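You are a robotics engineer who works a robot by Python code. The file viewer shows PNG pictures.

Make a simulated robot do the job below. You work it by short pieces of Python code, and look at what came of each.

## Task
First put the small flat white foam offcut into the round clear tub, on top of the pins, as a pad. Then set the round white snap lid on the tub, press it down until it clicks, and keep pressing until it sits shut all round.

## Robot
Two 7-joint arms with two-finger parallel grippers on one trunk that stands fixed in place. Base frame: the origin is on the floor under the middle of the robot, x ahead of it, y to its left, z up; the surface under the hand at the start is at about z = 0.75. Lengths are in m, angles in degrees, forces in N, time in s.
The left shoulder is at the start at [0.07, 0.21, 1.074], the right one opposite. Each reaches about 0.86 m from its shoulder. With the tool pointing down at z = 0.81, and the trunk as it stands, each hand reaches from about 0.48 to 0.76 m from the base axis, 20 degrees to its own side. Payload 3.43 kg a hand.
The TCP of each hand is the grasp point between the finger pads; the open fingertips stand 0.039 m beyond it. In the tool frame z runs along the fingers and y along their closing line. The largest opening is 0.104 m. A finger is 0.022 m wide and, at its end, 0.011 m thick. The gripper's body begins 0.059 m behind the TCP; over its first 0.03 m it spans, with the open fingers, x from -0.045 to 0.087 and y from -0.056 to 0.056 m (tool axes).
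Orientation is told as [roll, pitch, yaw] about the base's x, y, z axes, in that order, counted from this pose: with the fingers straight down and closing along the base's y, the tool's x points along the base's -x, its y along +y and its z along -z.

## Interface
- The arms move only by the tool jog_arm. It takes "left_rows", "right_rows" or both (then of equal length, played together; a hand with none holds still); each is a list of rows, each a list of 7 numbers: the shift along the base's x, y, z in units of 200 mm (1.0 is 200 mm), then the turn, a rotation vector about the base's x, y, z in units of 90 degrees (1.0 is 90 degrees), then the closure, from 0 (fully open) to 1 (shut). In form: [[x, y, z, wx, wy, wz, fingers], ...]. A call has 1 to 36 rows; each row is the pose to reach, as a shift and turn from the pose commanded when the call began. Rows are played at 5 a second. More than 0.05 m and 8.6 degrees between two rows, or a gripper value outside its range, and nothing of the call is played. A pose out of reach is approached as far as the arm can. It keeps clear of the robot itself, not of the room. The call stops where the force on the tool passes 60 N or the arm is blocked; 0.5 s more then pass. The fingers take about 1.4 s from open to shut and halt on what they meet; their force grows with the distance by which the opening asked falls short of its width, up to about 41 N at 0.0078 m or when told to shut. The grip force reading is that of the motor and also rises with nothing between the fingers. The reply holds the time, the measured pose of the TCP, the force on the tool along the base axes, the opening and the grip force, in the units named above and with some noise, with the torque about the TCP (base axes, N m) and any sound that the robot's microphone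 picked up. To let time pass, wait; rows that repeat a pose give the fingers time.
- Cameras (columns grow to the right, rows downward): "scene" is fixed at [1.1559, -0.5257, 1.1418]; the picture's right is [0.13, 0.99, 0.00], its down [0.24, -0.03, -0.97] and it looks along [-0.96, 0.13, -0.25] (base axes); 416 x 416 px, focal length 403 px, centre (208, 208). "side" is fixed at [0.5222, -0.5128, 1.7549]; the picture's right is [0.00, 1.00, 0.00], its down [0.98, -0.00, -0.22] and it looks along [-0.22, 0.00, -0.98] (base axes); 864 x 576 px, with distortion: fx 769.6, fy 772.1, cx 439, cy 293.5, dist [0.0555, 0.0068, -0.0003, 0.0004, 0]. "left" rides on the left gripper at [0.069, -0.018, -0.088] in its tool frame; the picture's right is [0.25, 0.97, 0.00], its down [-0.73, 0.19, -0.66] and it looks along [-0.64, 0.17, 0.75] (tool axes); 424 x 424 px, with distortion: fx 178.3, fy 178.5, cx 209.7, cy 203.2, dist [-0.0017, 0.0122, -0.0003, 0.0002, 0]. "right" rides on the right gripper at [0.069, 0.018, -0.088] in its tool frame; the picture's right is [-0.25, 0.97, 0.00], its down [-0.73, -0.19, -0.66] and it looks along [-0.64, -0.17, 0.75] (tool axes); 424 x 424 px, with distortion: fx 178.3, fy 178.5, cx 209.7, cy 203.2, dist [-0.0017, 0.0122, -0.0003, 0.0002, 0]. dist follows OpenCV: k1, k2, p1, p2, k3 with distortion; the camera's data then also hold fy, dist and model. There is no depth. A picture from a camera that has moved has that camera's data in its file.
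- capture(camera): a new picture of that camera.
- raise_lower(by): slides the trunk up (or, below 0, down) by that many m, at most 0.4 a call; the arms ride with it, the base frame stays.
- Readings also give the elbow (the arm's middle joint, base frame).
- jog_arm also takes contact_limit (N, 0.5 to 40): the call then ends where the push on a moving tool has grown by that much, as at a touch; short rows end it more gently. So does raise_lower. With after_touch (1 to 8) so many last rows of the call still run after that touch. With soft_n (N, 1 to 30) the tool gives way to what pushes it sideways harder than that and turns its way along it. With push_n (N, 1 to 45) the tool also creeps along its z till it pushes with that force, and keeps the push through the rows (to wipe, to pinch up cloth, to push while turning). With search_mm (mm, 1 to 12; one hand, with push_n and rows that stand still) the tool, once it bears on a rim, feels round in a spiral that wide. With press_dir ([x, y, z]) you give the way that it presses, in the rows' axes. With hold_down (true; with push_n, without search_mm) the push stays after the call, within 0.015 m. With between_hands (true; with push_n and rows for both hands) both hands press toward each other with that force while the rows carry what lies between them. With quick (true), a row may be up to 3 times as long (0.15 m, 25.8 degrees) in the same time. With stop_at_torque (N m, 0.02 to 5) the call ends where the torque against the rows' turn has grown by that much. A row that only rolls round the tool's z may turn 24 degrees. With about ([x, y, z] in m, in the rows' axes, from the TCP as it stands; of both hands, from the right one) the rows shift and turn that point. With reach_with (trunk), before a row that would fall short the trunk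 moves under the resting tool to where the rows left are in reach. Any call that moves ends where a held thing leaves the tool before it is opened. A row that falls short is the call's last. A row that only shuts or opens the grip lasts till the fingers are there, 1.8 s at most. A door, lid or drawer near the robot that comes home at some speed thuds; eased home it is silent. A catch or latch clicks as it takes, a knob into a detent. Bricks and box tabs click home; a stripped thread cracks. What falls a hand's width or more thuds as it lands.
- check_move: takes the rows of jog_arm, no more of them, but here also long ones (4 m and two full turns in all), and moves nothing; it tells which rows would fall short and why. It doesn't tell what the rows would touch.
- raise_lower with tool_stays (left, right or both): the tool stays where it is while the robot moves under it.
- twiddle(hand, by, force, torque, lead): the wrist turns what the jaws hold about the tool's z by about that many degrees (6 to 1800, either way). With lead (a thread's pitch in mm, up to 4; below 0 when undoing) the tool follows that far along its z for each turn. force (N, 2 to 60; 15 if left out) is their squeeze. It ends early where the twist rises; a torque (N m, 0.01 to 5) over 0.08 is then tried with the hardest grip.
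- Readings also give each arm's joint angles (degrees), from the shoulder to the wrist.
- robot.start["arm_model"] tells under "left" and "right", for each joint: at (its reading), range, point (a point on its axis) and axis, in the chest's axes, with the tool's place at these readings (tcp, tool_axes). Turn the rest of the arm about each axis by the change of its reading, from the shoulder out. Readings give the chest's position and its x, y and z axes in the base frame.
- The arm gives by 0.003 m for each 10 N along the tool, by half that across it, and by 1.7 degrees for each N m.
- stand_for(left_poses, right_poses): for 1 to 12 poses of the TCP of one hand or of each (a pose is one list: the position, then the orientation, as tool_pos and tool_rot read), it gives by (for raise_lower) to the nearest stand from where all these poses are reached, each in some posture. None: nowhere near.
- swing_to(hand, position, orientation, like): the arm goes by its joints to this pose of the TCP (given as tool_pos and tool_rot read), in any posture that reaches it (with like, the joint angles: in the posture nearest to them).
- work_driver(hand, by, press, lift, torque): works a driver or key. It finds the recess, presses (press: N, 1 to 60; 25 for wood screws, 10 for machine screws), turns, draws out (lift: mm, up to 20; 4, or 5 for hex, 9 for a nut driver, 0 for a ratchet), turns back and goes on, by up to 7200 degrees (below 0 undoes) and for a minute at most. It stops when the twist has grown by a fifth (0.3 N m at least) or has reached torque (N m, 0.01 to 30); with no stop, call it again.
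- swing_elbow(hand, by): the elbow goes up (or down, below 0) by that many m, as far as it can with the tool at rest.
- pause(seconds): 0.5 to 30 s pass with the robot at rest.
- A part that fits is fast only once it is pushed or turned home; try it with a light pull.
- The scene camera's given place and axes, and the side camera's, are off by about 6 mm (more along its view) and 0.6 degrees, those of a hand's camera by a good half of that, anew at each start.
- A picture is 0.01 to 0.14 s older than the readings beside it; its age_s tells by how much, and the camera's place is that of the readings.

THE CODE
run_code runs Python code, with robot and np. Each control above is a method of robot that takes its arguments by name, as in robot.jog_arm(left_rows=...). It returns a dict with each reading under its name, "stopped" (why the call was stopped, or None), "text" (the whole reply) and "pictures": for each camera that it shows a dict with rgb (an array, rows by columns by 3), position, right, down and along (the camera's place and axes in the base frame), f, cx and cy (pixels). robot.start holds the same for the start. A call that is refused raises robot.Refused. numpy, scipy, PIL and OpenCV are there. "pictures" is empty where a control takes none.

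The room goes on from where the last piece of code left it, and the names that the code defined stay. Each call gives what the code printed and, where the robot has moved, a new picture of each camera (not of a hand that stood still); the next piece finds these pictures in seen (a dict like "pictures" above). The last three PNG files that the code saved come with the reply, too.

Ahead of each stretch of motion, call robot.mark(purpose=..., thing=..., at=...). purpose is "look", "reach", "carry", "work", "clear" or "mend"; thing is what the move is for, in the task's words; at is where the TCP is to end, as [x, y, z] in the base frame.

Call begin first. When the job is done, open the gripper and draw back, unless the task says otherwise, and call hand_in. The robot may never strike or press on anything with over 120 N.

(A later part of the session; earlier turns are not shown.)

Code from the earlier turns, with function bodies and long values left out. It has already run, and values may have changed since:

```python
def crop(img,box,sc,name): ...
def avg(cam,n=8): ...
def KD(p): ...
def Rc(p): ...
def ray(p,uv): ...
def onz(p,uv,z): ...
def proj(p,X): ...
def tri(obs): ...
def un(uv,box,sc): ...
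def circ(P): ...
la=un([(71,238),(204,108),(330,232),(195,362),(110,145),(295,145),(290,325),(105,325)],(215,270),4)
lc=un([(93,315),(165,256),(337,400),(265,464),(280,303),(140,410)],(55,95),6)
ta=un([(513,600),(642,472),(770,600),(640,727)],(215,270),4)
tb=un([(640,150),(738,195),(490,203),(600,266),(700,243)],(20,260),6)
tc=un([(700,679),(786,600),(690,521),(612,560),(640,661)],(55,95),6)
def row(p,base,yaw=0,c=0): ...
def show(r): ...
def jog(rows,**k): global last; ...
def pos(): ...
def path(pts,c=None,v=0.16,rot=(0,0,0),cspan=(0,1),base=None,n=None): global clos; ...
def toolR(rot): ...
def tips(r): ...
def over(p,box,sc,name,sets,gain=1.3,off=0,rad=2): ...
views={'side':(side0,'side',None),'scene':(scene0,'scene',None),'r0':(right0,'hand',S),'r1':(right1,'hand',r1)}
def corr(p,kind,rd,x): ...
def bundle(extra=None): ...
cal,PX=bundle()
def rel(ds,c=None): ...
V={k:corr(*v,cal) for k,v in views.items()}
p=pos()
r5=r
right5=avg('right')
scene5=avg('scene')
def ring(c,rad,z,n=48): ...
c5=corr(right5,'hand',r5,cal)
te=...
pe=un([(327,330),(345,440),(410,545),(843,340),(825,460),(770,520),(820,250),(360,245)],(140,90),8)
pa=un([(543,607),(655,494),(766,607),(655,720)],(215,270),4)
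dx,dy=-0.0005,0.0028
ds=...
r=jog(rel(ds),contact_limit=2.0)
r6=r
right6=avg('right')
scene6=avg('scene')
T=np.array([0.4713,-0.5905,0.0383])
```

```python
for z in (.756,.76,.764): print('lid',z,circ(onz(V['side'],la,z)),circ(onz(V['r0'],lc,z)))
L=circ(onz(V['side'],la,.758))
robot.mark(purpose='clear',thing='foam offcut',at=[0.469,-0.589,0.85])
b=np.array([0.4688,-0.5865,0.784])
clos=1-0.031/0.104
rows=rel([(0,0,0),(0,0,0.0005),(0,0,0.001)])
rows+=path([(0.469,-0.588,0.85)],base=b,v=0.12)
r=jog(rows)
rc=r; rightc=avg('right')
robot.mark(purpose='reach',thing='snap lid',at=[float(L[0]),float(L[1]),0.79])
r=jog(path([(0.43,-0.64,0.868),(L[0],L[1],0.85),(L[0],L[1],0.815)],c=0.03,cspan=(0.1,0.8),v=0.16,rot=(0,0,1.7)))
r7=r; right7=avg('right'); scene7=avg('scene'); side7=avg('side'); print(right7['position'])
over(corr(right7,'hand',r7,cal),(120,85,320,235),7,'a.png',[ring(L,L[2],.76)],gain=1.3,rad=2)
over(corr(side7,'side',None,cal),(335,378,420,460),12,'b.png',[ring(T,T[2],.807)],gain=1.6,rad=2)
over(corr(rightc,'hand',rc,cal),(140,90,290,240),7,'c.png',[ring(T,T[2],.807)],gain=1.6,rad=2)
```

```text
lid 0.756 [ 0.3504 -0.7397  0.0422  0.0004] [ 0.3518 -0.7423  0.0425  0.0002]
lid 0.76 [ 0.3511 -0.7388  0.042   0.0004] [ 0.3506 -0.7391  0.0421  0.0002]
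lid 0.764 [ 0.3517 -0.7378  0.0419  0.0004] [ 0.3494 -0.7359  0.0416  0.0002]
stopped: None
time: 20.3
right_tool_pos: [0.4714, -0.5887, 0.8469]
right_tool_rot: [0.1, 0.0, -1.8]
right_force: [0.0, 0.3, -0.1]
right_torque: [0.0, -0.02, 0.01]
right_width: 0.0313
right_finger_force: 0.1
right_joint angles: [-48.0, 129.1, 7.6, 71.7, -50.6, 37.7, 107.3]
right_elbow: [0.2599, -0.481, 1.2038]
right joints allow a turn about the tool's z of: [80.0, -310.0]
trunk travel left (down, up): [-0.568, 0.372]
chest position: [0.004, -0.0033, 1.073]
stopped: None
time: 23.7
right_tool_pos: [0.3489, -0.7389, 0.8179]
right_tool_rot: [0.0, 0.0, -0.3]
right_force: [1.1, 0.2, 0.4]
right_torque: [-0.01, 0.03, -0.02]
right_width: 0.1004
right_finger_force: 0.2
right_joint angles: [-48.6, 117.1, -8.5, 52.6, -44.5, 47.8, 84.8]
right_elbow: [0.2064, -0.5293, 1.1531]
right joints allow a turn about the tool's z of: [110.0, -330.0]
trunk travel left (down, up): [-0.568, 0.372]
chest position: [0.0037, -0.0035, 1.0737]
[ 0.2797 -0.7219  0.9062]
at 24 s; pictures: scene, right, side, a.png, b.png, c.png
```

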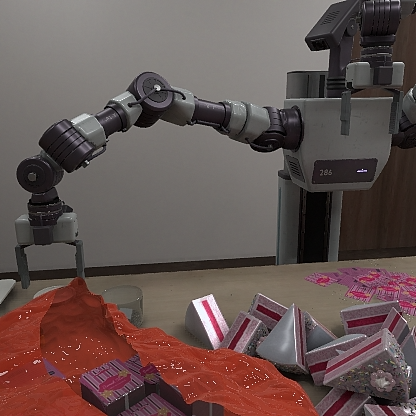

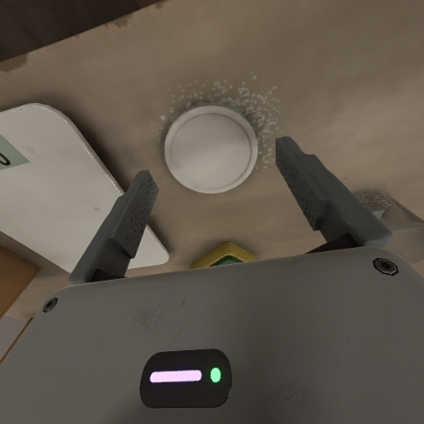

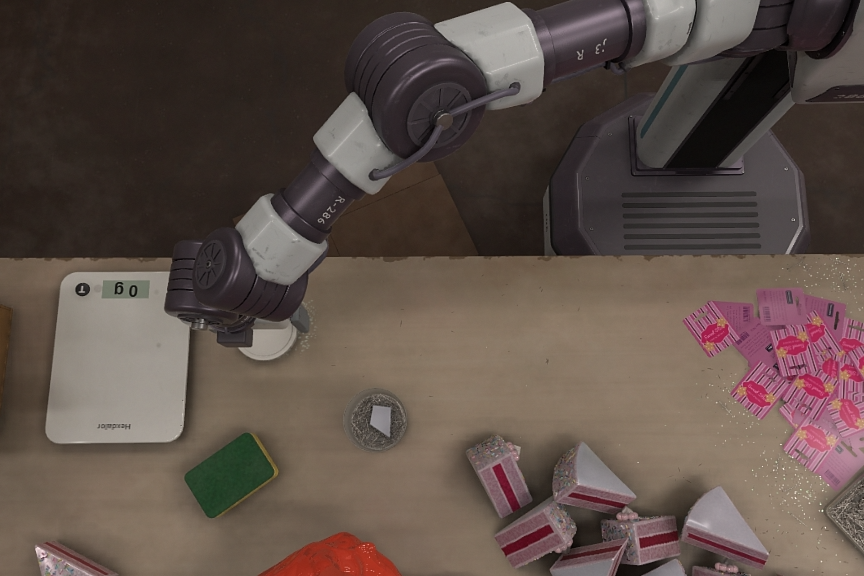

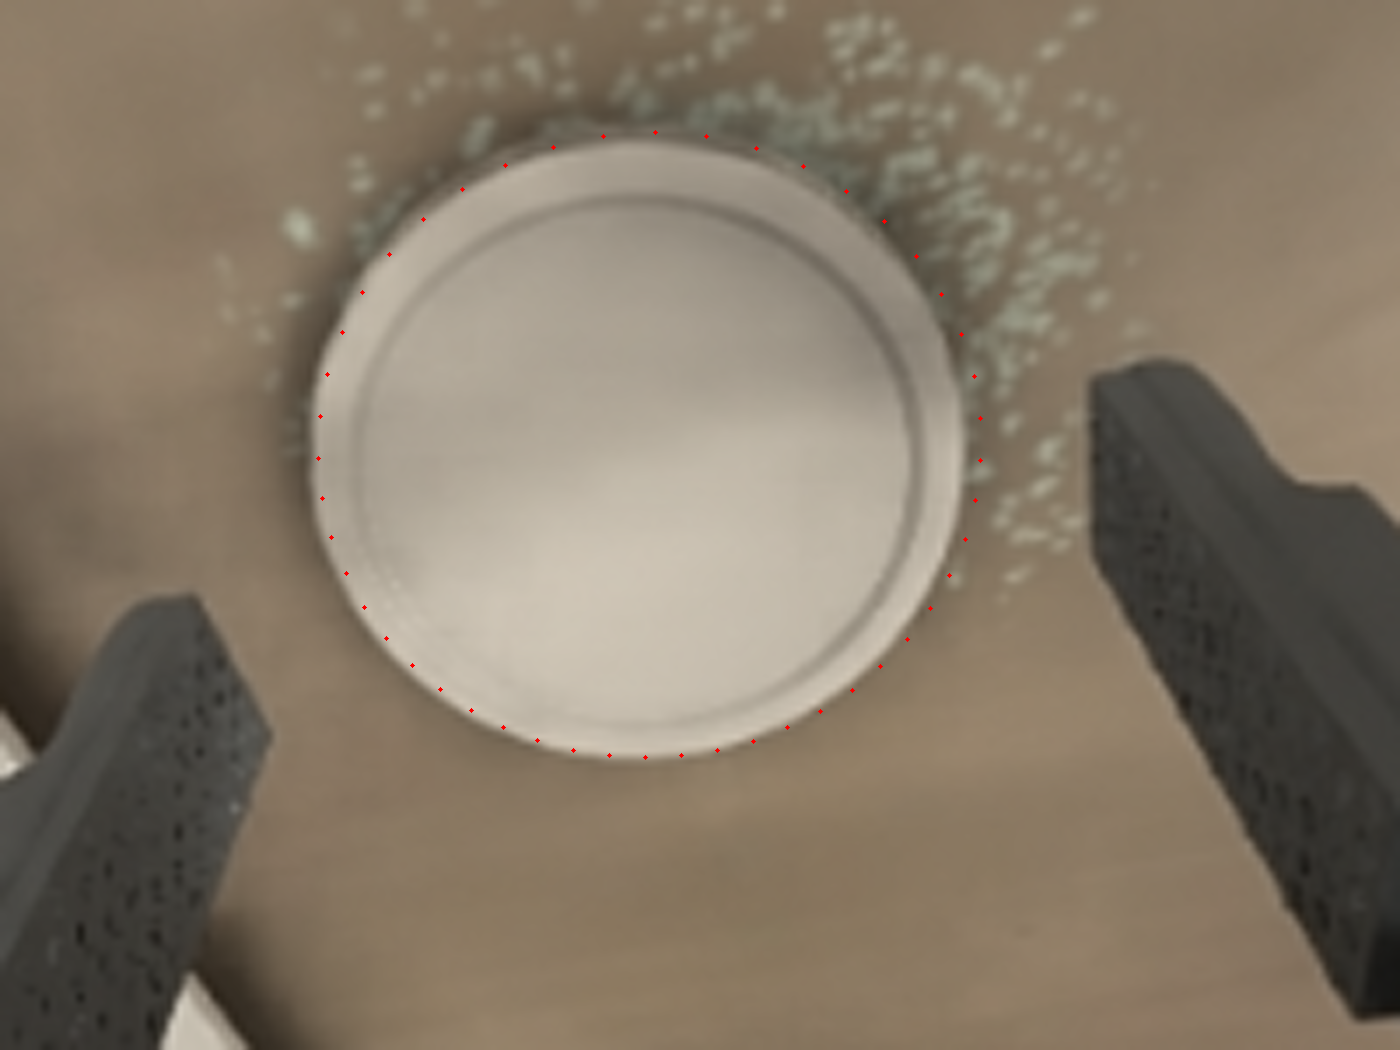

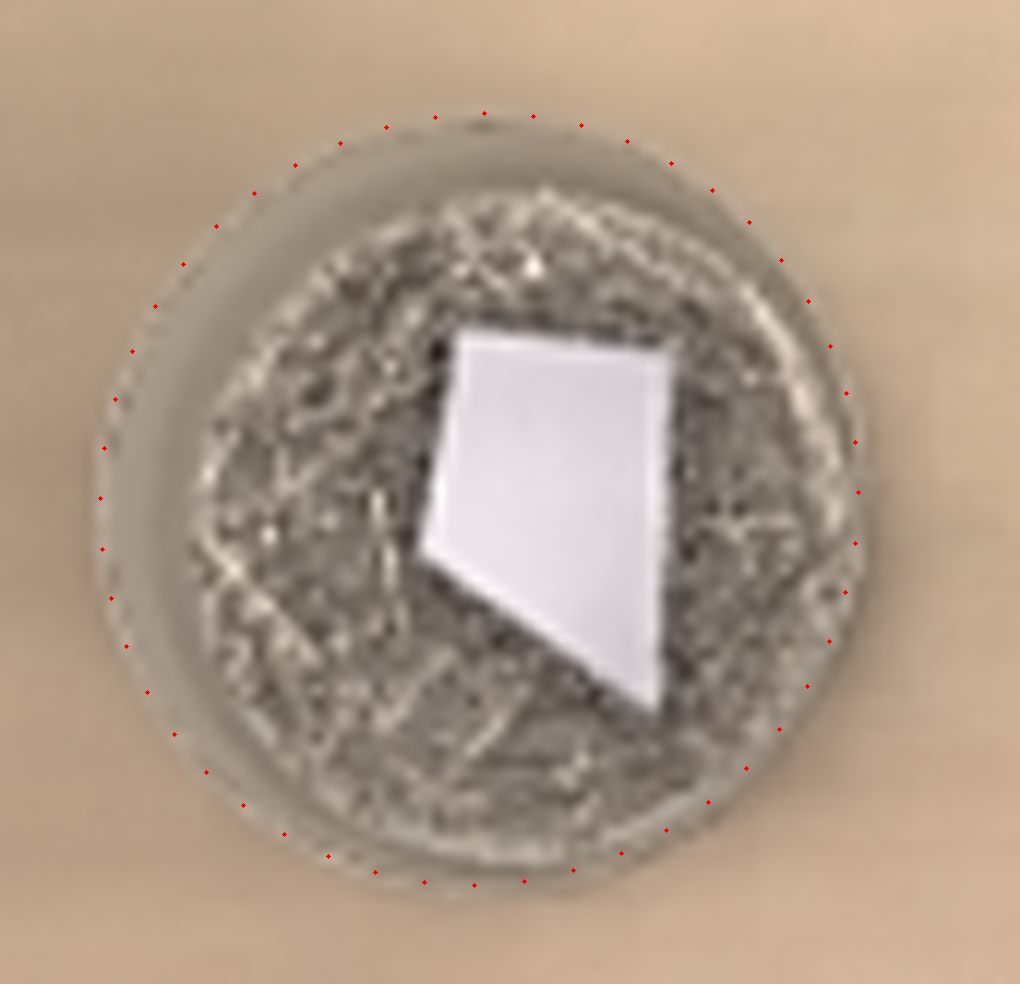

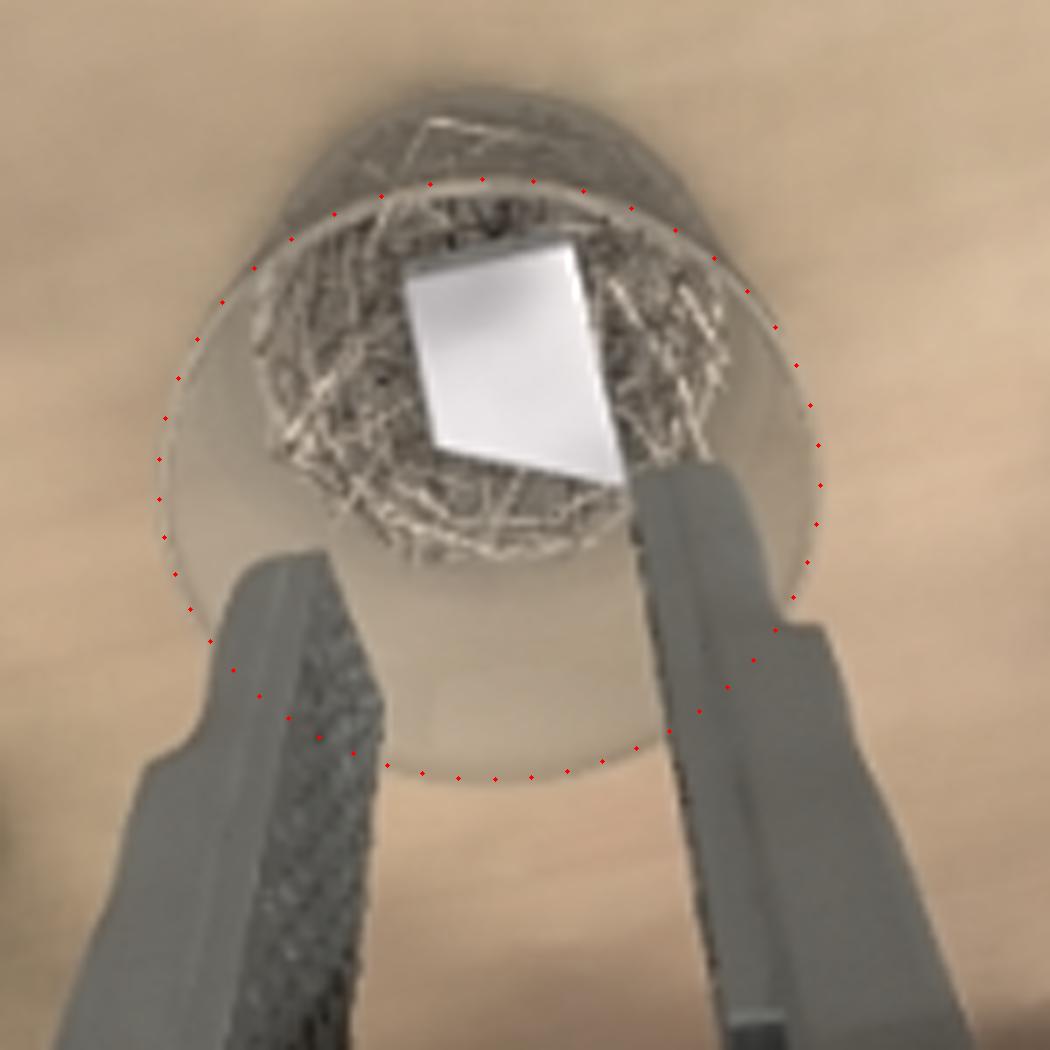

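```python
c7=corr(right7,'hand',r7,cal)
le=un([(311,450),(964,440),(640,759),(385,640),(880,655),(470,712),(780,728),(335,550),(945,555),(350,310),(930,310)],(120,85),7)
for z in (.757,.759,.761): print(z,circ(onz(c7,le,z)))
L=circ(onz(c7,le,.759))
def tcp_cam(p,rd): return np.array(p['position'])-toolR(rd['right_tool_rot'])@[0.0688,0.0176,-0.0876]
p=(tcp_cam(right7,r7)+pos())/2; print(tcp_cam(right7,r7),pos())
dx,dy=L[0]-p[0],L[1]-p[1]; print(dx,dy)
robot.mark(purpose='reach',thing='snap lid',at=[float(L[0]),float(L[1]),0.789])
clos=1-0.093/0.104
ds=[(dx/2,dy/2,-0.004),(dx,dy,-0.008),(dx,dy,-0.013),(dx,dy,-0.018),(dx,dy,-0.022)]+[(dx,dy,-0.022-0.0015*i) for i in range(1,9)]
r=jog(rel(ds),contact_limit=2.5)
r8=r; right8=avg('right'); print(tcp_cam(right8,r8))
over(corr(right8,'hand',r8,cal),(120,95,320,245),7,'a.png',[ring(L,L[2],.759)],gain=1.3,rad=2)
```

```text
0.757 [ 0.3524 -0.7408  0.0423  0.0003]
0.759 [ 0.3515 -0.7406  0.0417  0.0003]
0.761 [ 0.3505 -0.7404  0.0412  0.0003]
[ 0.3484 -0.7399  0.8186] [ 0.3489 -0.7389  0.8179]
0.002799195016661704 -0.0012283122924126033
stopped: stopped in row 12 (right hand): the force on the tool changed by as much as was asked; the commanded pose now lies on the row's line, as far along as the tool got
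time: 27.2
right_tool_pos: [0.3509, -0.7416, 0.7877]
right_tool_rot: [0.0, 0.1, -0.3]
right_force: [-0.8, 1.8, 1.9]
right_torque: [-0.05, -0.02, -0.02]
right_width: 0.0923
right_finger_force: 0.1
right_joint angles: [-56.3, 116.1, -4.3, 50.6, -40.1, 47.4, 87.6]
right_elbow: [0.2162, -0.5291, 1.1357]
right joints allow a turn about the tool's z of: [100.0, -320.0]
trunk travel left (down, up): [-0.568, 0.372]
chest position: [0.0034, -0.003, 1.0737]
stopped in row 12 (right hand): the force on the tool changed by as much as was asked; the commanded pose now lies on the row's line, as far along as the tool got
[ 0.3513 -0.7405  0.7879]
at 27 s; pictures: scene, right, side, a.png
```

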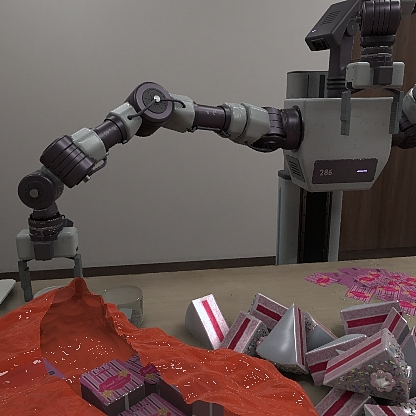

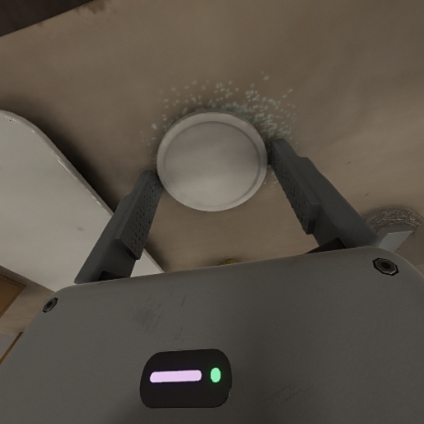

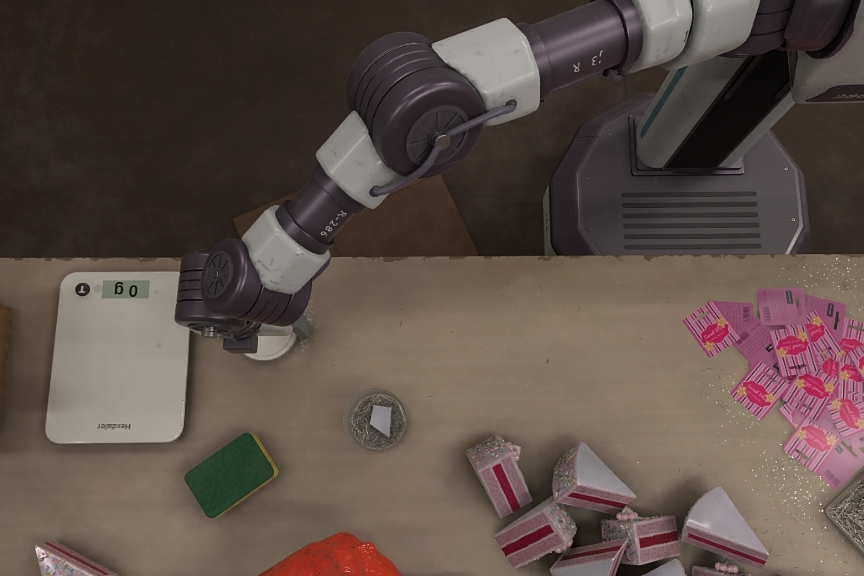

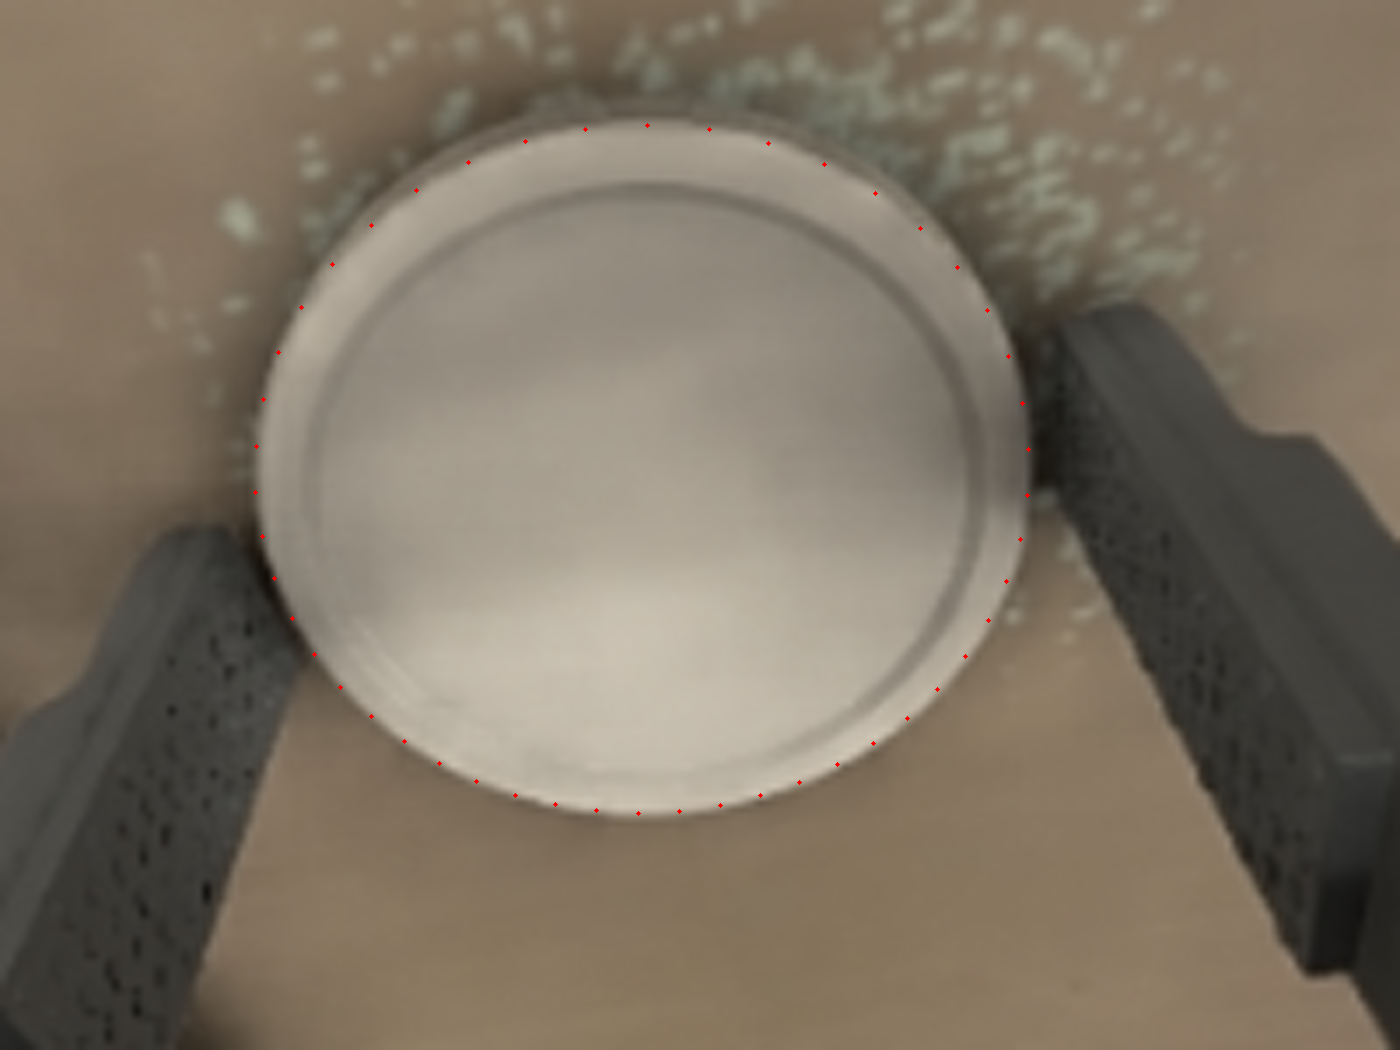

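```python
rows=[]
for w in (0.087,0.082,0.078,0.078): rows+=rel([(0,0,0)],c=1-w/0.104)
clos=1-0.078/0.104
r=jog(rows)
r9=r; right9=avg('right'); print(tcp_cam(right9,r9))
over(corr(right9,'hand',r9,cal),(120,95,320,245),7,'a.png',[ring(L,L[2],.759)],gain=1.3,rad=2)
```

```text
stopped: None
time: 31.8
right_tool_pos: [0.351, -0.7414, 0.7879]
right_tool_rot: [0.2, 0.1, 0.2]
right_force: [0.5, -0.6, 0.4]
right_mean force: [-0.01, 0.13, 0.47]
right_torque: [0.01, 0.03, 0.0]
right_width: 0.0866
right_finger_force: 39.3
right_joint angles: [-56.0, 116.1, -4.5, 50.8, -40.1, 47.5, 87.1]
right_elbow: [0.2162, -0.5291, 1.1357]
right joints allow a turn about the tool's z of: [100.0, -320.0]
trunk travel left (down, up): [-0.568, 0.372]
chest position: [0.0038, -0.0035, 1.0737]
[ 0.3516 -0.7411  0.7883]
at 32 s; pictures: scene, right, side, a.png
```

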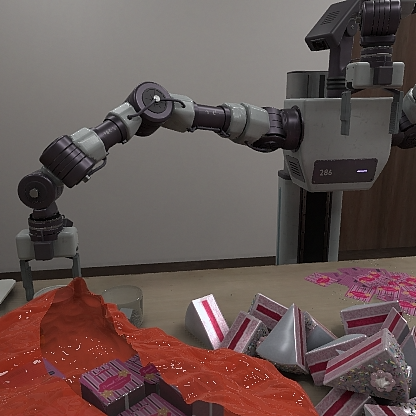

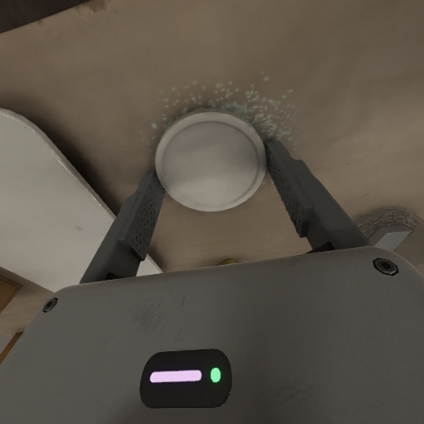

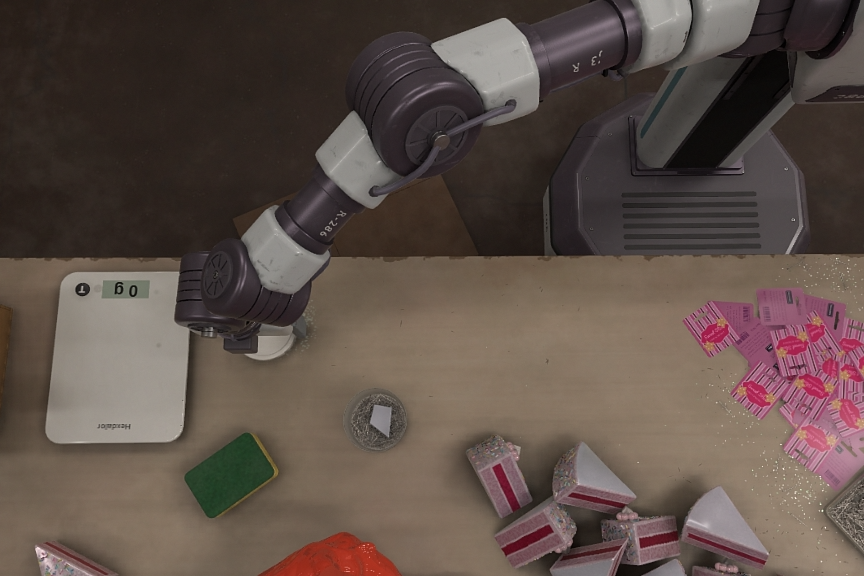

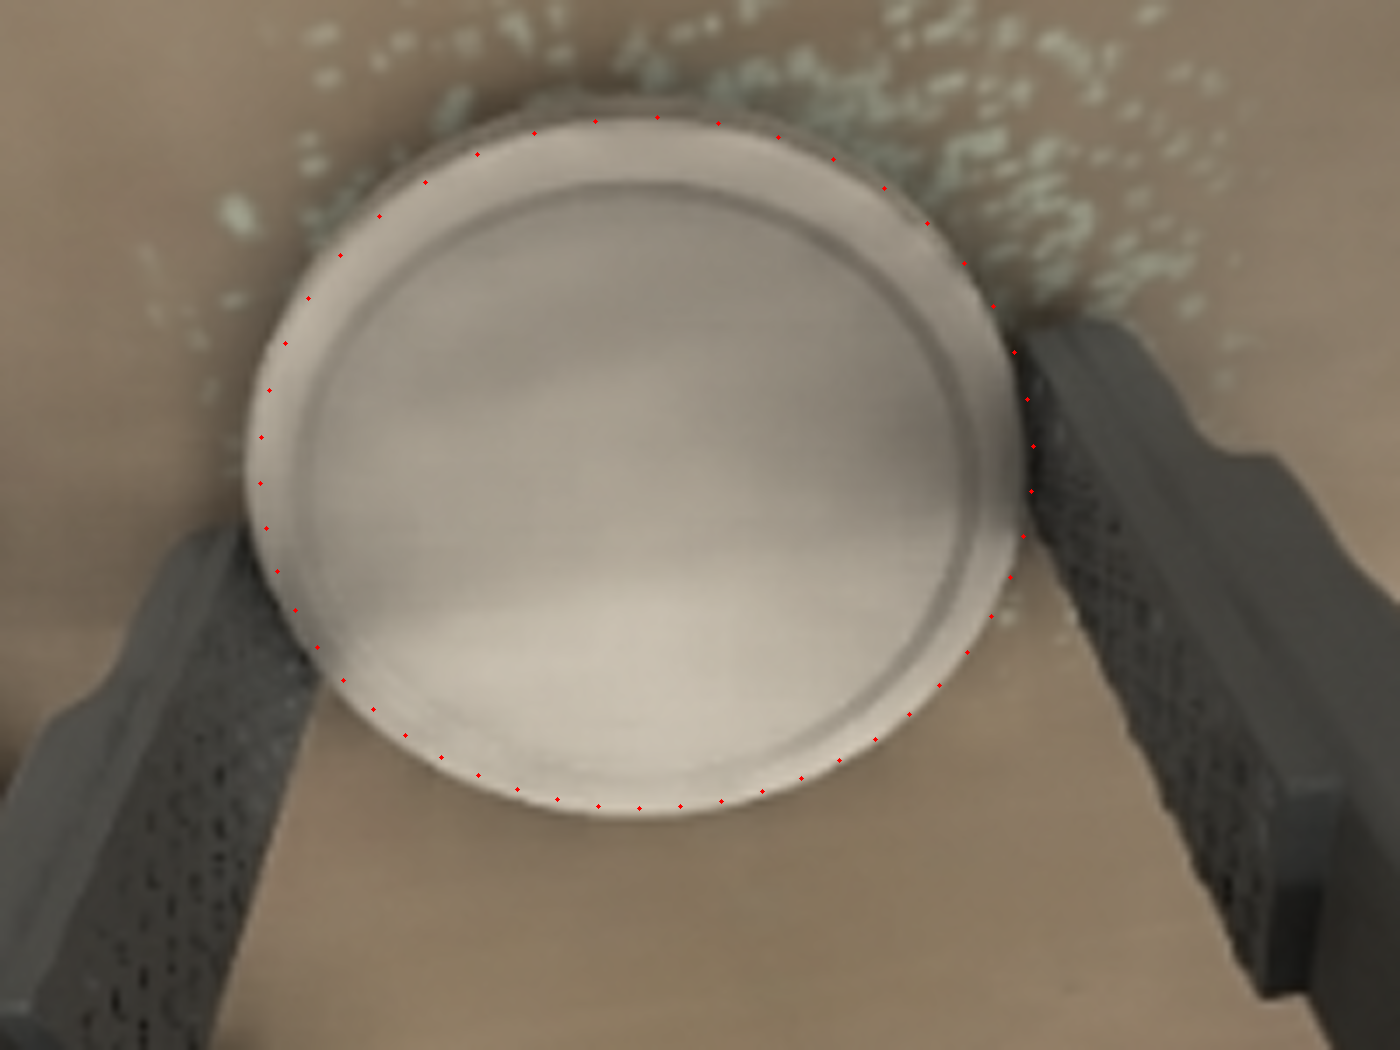

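```python
T=np.array([0.4715,-0.5904,0.0386])
robot.mark(purpose='carry',thing='snap lid',at=[0.4715,-0.5904,0.840])
p=(tcp_cam(right9,r9)+pos())/2
r=jog(path([(p[0],p[1],0.835),(0.385,-0.70,0.872),(T[0],T[1],0.872),(T[0],T[1],0.857)],v=0.14,base=p))
r10=r; right10=avg('right'); scene10=avg('scene'); side10=avg('side'); print(tcp_cam(right10,r10))
over(corr(right10,'hand',r10,cal),(120,80,320,230),7,'a.png',[ring(T,T[2],.807),ring(T,.036,.7512)],gain=1.4,rad=2)
over(corr(scene10,'scene',r10,cal),(80,255,170,335),12,'b.png',[ring(T,T[2],.807)],gain=1.4,rad=2)
over(corr(side10,'side',None,cal),(325,390,435,470),10,'c.png',[ring(T,T[2],.807)],gain=1.4,rad=2)
```

```text
stopped: None
time: 35.3
right_tool_pos: [0.4723, -0.5904, 0.8557]
right_tool_rot: [0.1, 0.1, 0.2]
right_force: [0.6, 0.0, 0.3]
right_torque: [-0.01, -0.01, 0.01]
right_width: 0.0866
right_finger_force: 39.3
right_joint angles: [-47.6, 129.5, 7.9, 70.6, -52.1, 38.6, 104.2]
right_elbow: [0.2572, -0.4812, 1.2063]
right joints allow a turn about the tool's z of: [80.0, -310.0]
trunk travel left (down, up): [-0.568, 0.372]
chest position: [0.0038, -0.003, 1.0732]
[ 0.471  -0.5906  0.8567]
at 36 s; pictures: scene, right, side, a.png, b.png, c.png
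```

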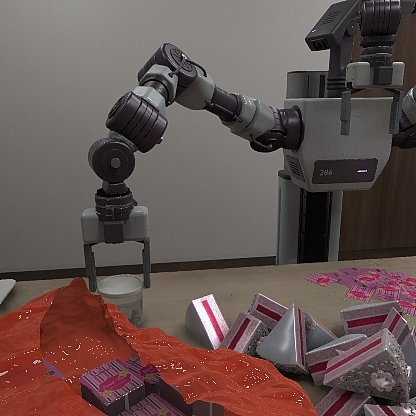

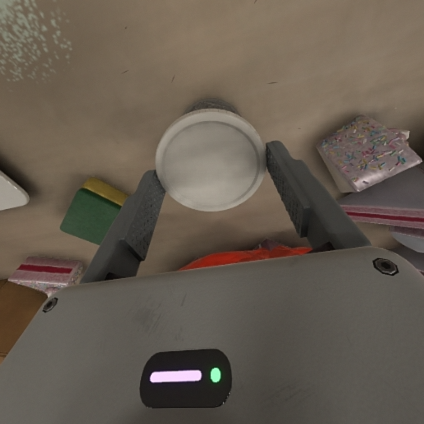

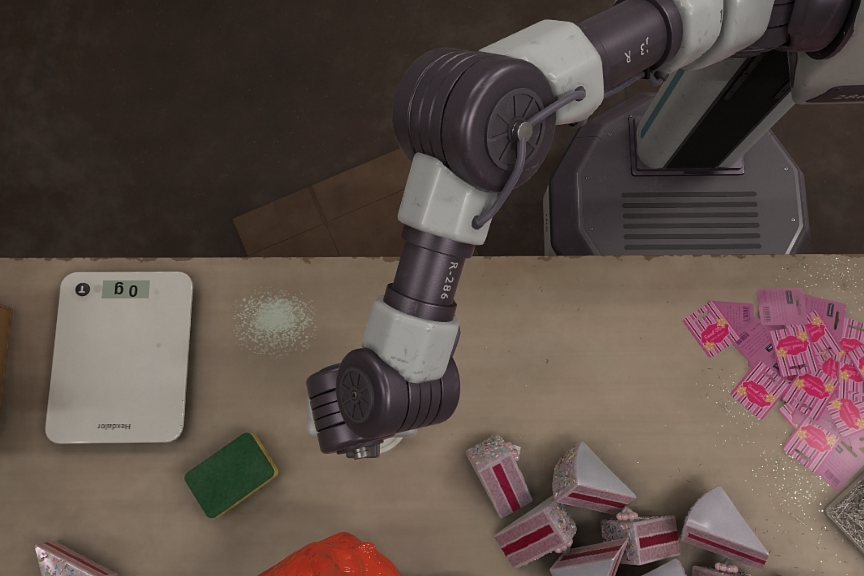

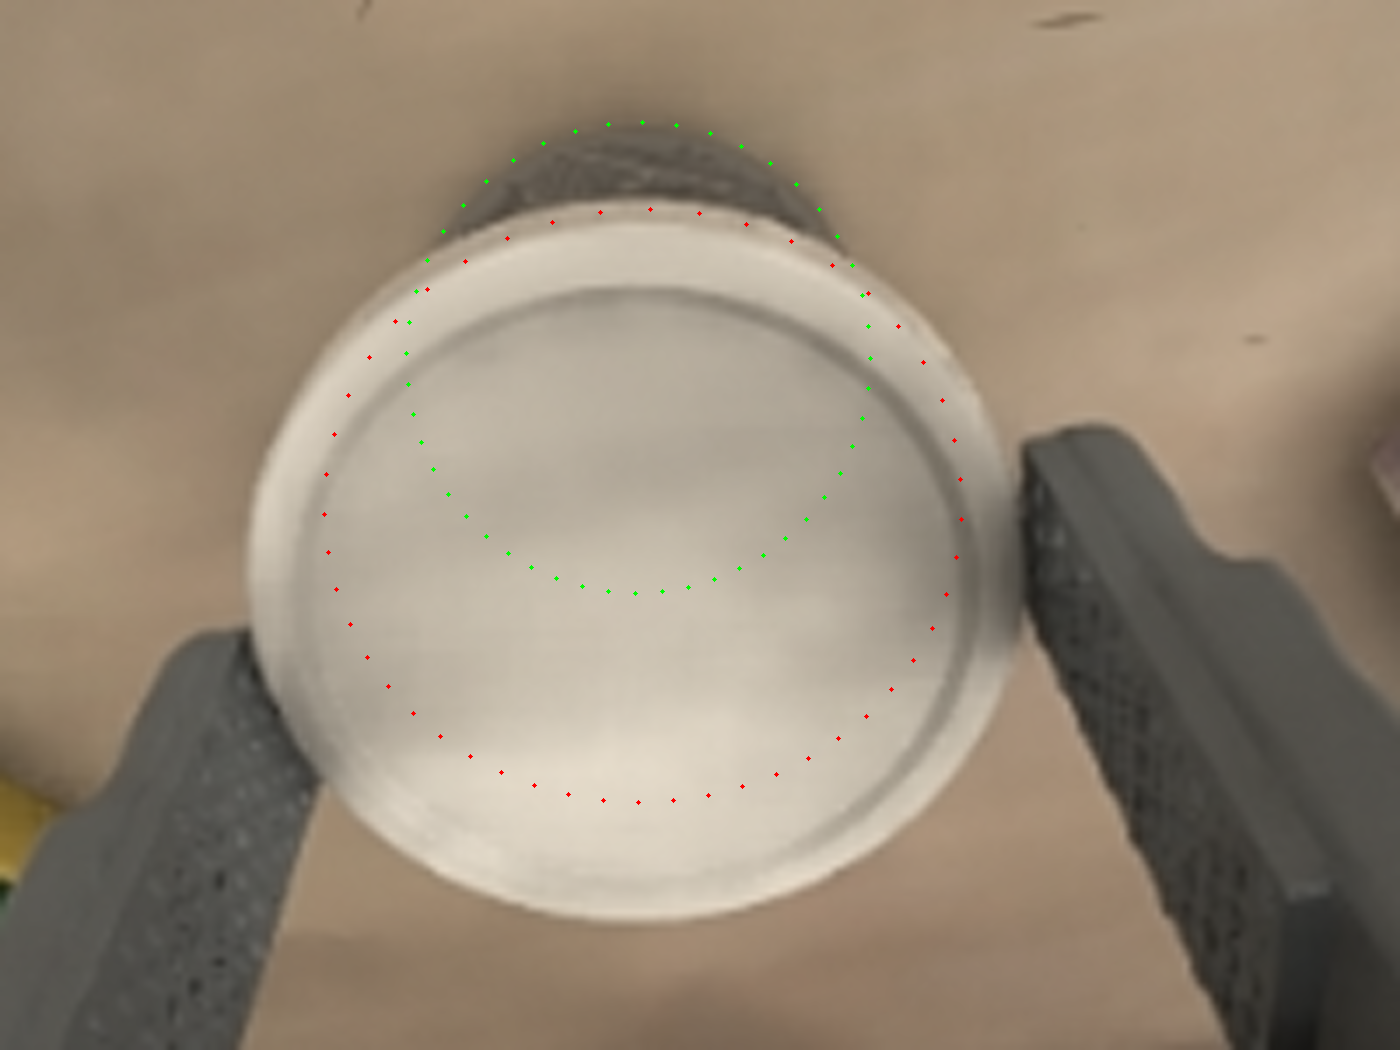

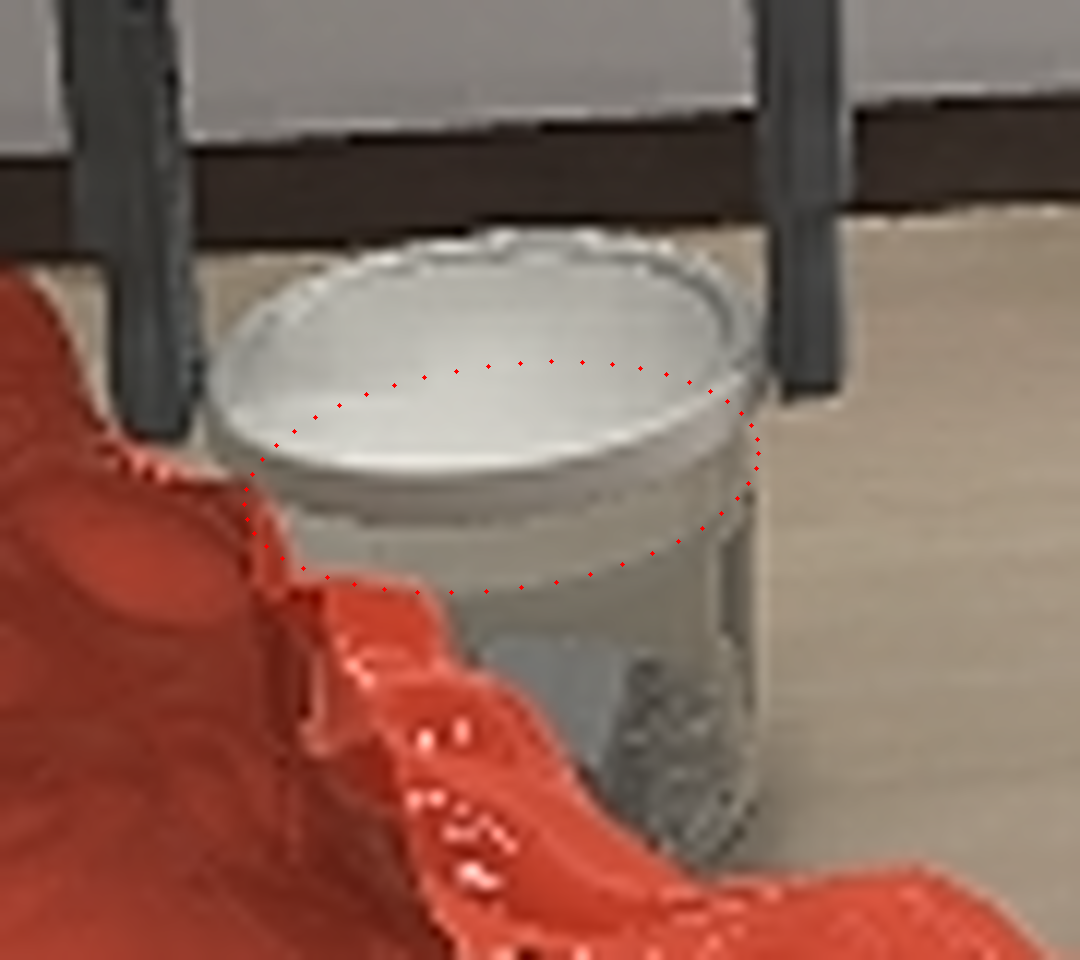

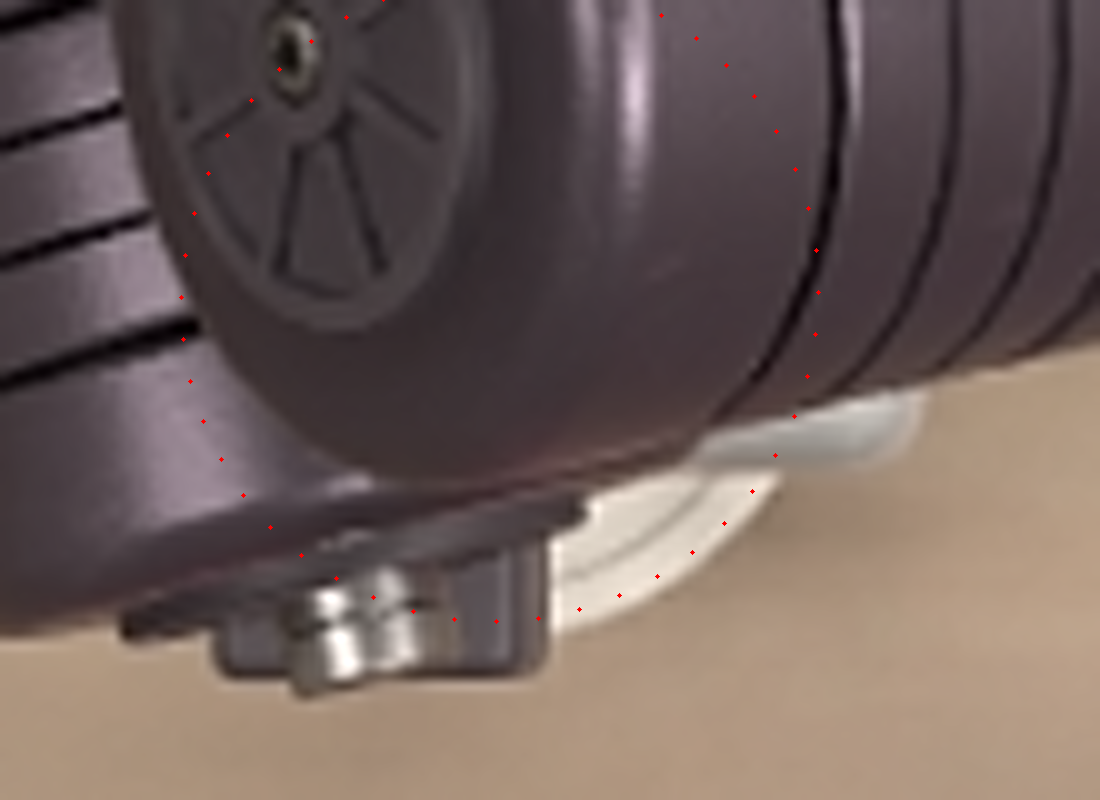

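```python
c10=corr(right10,'hand',r10,cal)
le=un([(247,565),(1024,560),(640,923),(330,785),(950,770),(470,888),(810,884),(635,226),(290,405),(975,400)],(120,80),7)
ls=un([(205,385),(550,229),(762,330),(430,472),(300,455),(640,432),(330,272),(690,257)],(80,255),12)
ld=un([(555,635),(640,607),(710,557),(782,473)],(325,390),10)
for z in (.826,.828,.830):
    print(z,circ(onz(c10,le,z)),circ(onz(V['scene'],ls,z)),np.hypot(*(onz(V['side'],ld,z)[:,:2]-T[:2]).T))
te2=un([(92,500),(482,105),(872,500),(480,897),(205,222),(760,225),(755,780),(205,778)],(335,378),12)
print(circ(onz(V['side'],te2,.807)))
te3=un([(156,480),(490,180),(826,480),(490,785),(250,272),(725,266),(208,645),(675,738)],(140,90),7)
for z in (.805,.807): print(circ(onz(corr(rightc,'hand',rc,cal),te3,z)))
```

```text
0.826 [ 0.4722 -0.5917  0.0427  0.0003] [ 0.4669 -0.592   0.0419  0.0007] [0.0414 0.0417 0.0414 0.0415]
0.828 [ 0.4711 -0.5914  0.042   0.0003] [ 0.4713 -0.5916  0.0416  0.0007] [0.0414 0.0418 0.0415 0.0416]
0.83 [ 0.4699 -0.5911  0.0413  0.0003] [ 0.4756 -0.5911  0.0414  0.0007] [0.0415 0.0418 0.0416 0.0417]
[ 0.4714 -0.5903  0.0393  0.0003]
[ 0.4731 -0.5907  0.0395  0.0001]
[ 0.472  -0.5904  0.0389  0.0001]
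at 36 s; pictures: none, as the robot has not moved
```

```python
dx,dy=0.0004,0.0007
ds=[(dx,dy,-0.003),(dx,dy,-0.006),(dx,dy,-0.009)]+[(dx,dy,-0.009-0.0015*i) for i in range(1,10)]
r=jog(rel(ds),contact_limit=3)
r11=r; right11=avg('right'); scene11=avg('scene'); side11=avg('side'); print(tcp_cam(right11,r11))
over(corr(right11,'hand',r11,cal),(120,80,320,230),7,'a.png',[ring(T,.0418,pos()[2]-.0283),ring(T,.036,.7512)],gain=1.4,rad=2)
over(corr(scene11,'scene',r11,cal),(80,255,170,335),12,'b.png',[ring(T,.0418,pos()[2]-.0283)],gain=1.4,rad=2)
over(corr(side11,'side',None,cal),(325,390,435,470),10,'c.png',[ring(T,.0418,pos()[2]-.0283)],gain=1.4,rad=2)
```

```text
stopped: stopped in row 8 (right hand): the force on the tool changed by as much as was asked; the commanded pose now lies on the row's line, as far along as the tool got
time: 40.8
right_tool_pos: [0.4715, -0.5879, 0.844]
right_tool_rot: [0.1, 0.1, 0.2]
right_force: [0.5, 0.3, 0.2]
right_torque: [-0.02, 0.02, 0.01]
right_width: 0.0866
right_finger_force: 39.0
right_joint angles: [-48.8, 128.8, 8.8, 71.4, -51.3, 37.1, 105.2]
right_elbow: [0.2628, -0.483, 1.1968]
right joints allow a turn about the tool's z of: [80.0, -310.0]
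trunk travel left (down, up): [-0.568, 0.372]
chest position: [0.0036, -0.0029, 1.0732]
stopped in row 8 (right hand): the force on the tool changed by as much as was asked; the commanded pose now lies on the row's line, as far along as the tool got
[ 0.4707 -0.5878  0.8445]
at 41 s; pictures: scene, right, side, a.png, b.png, c.png
```

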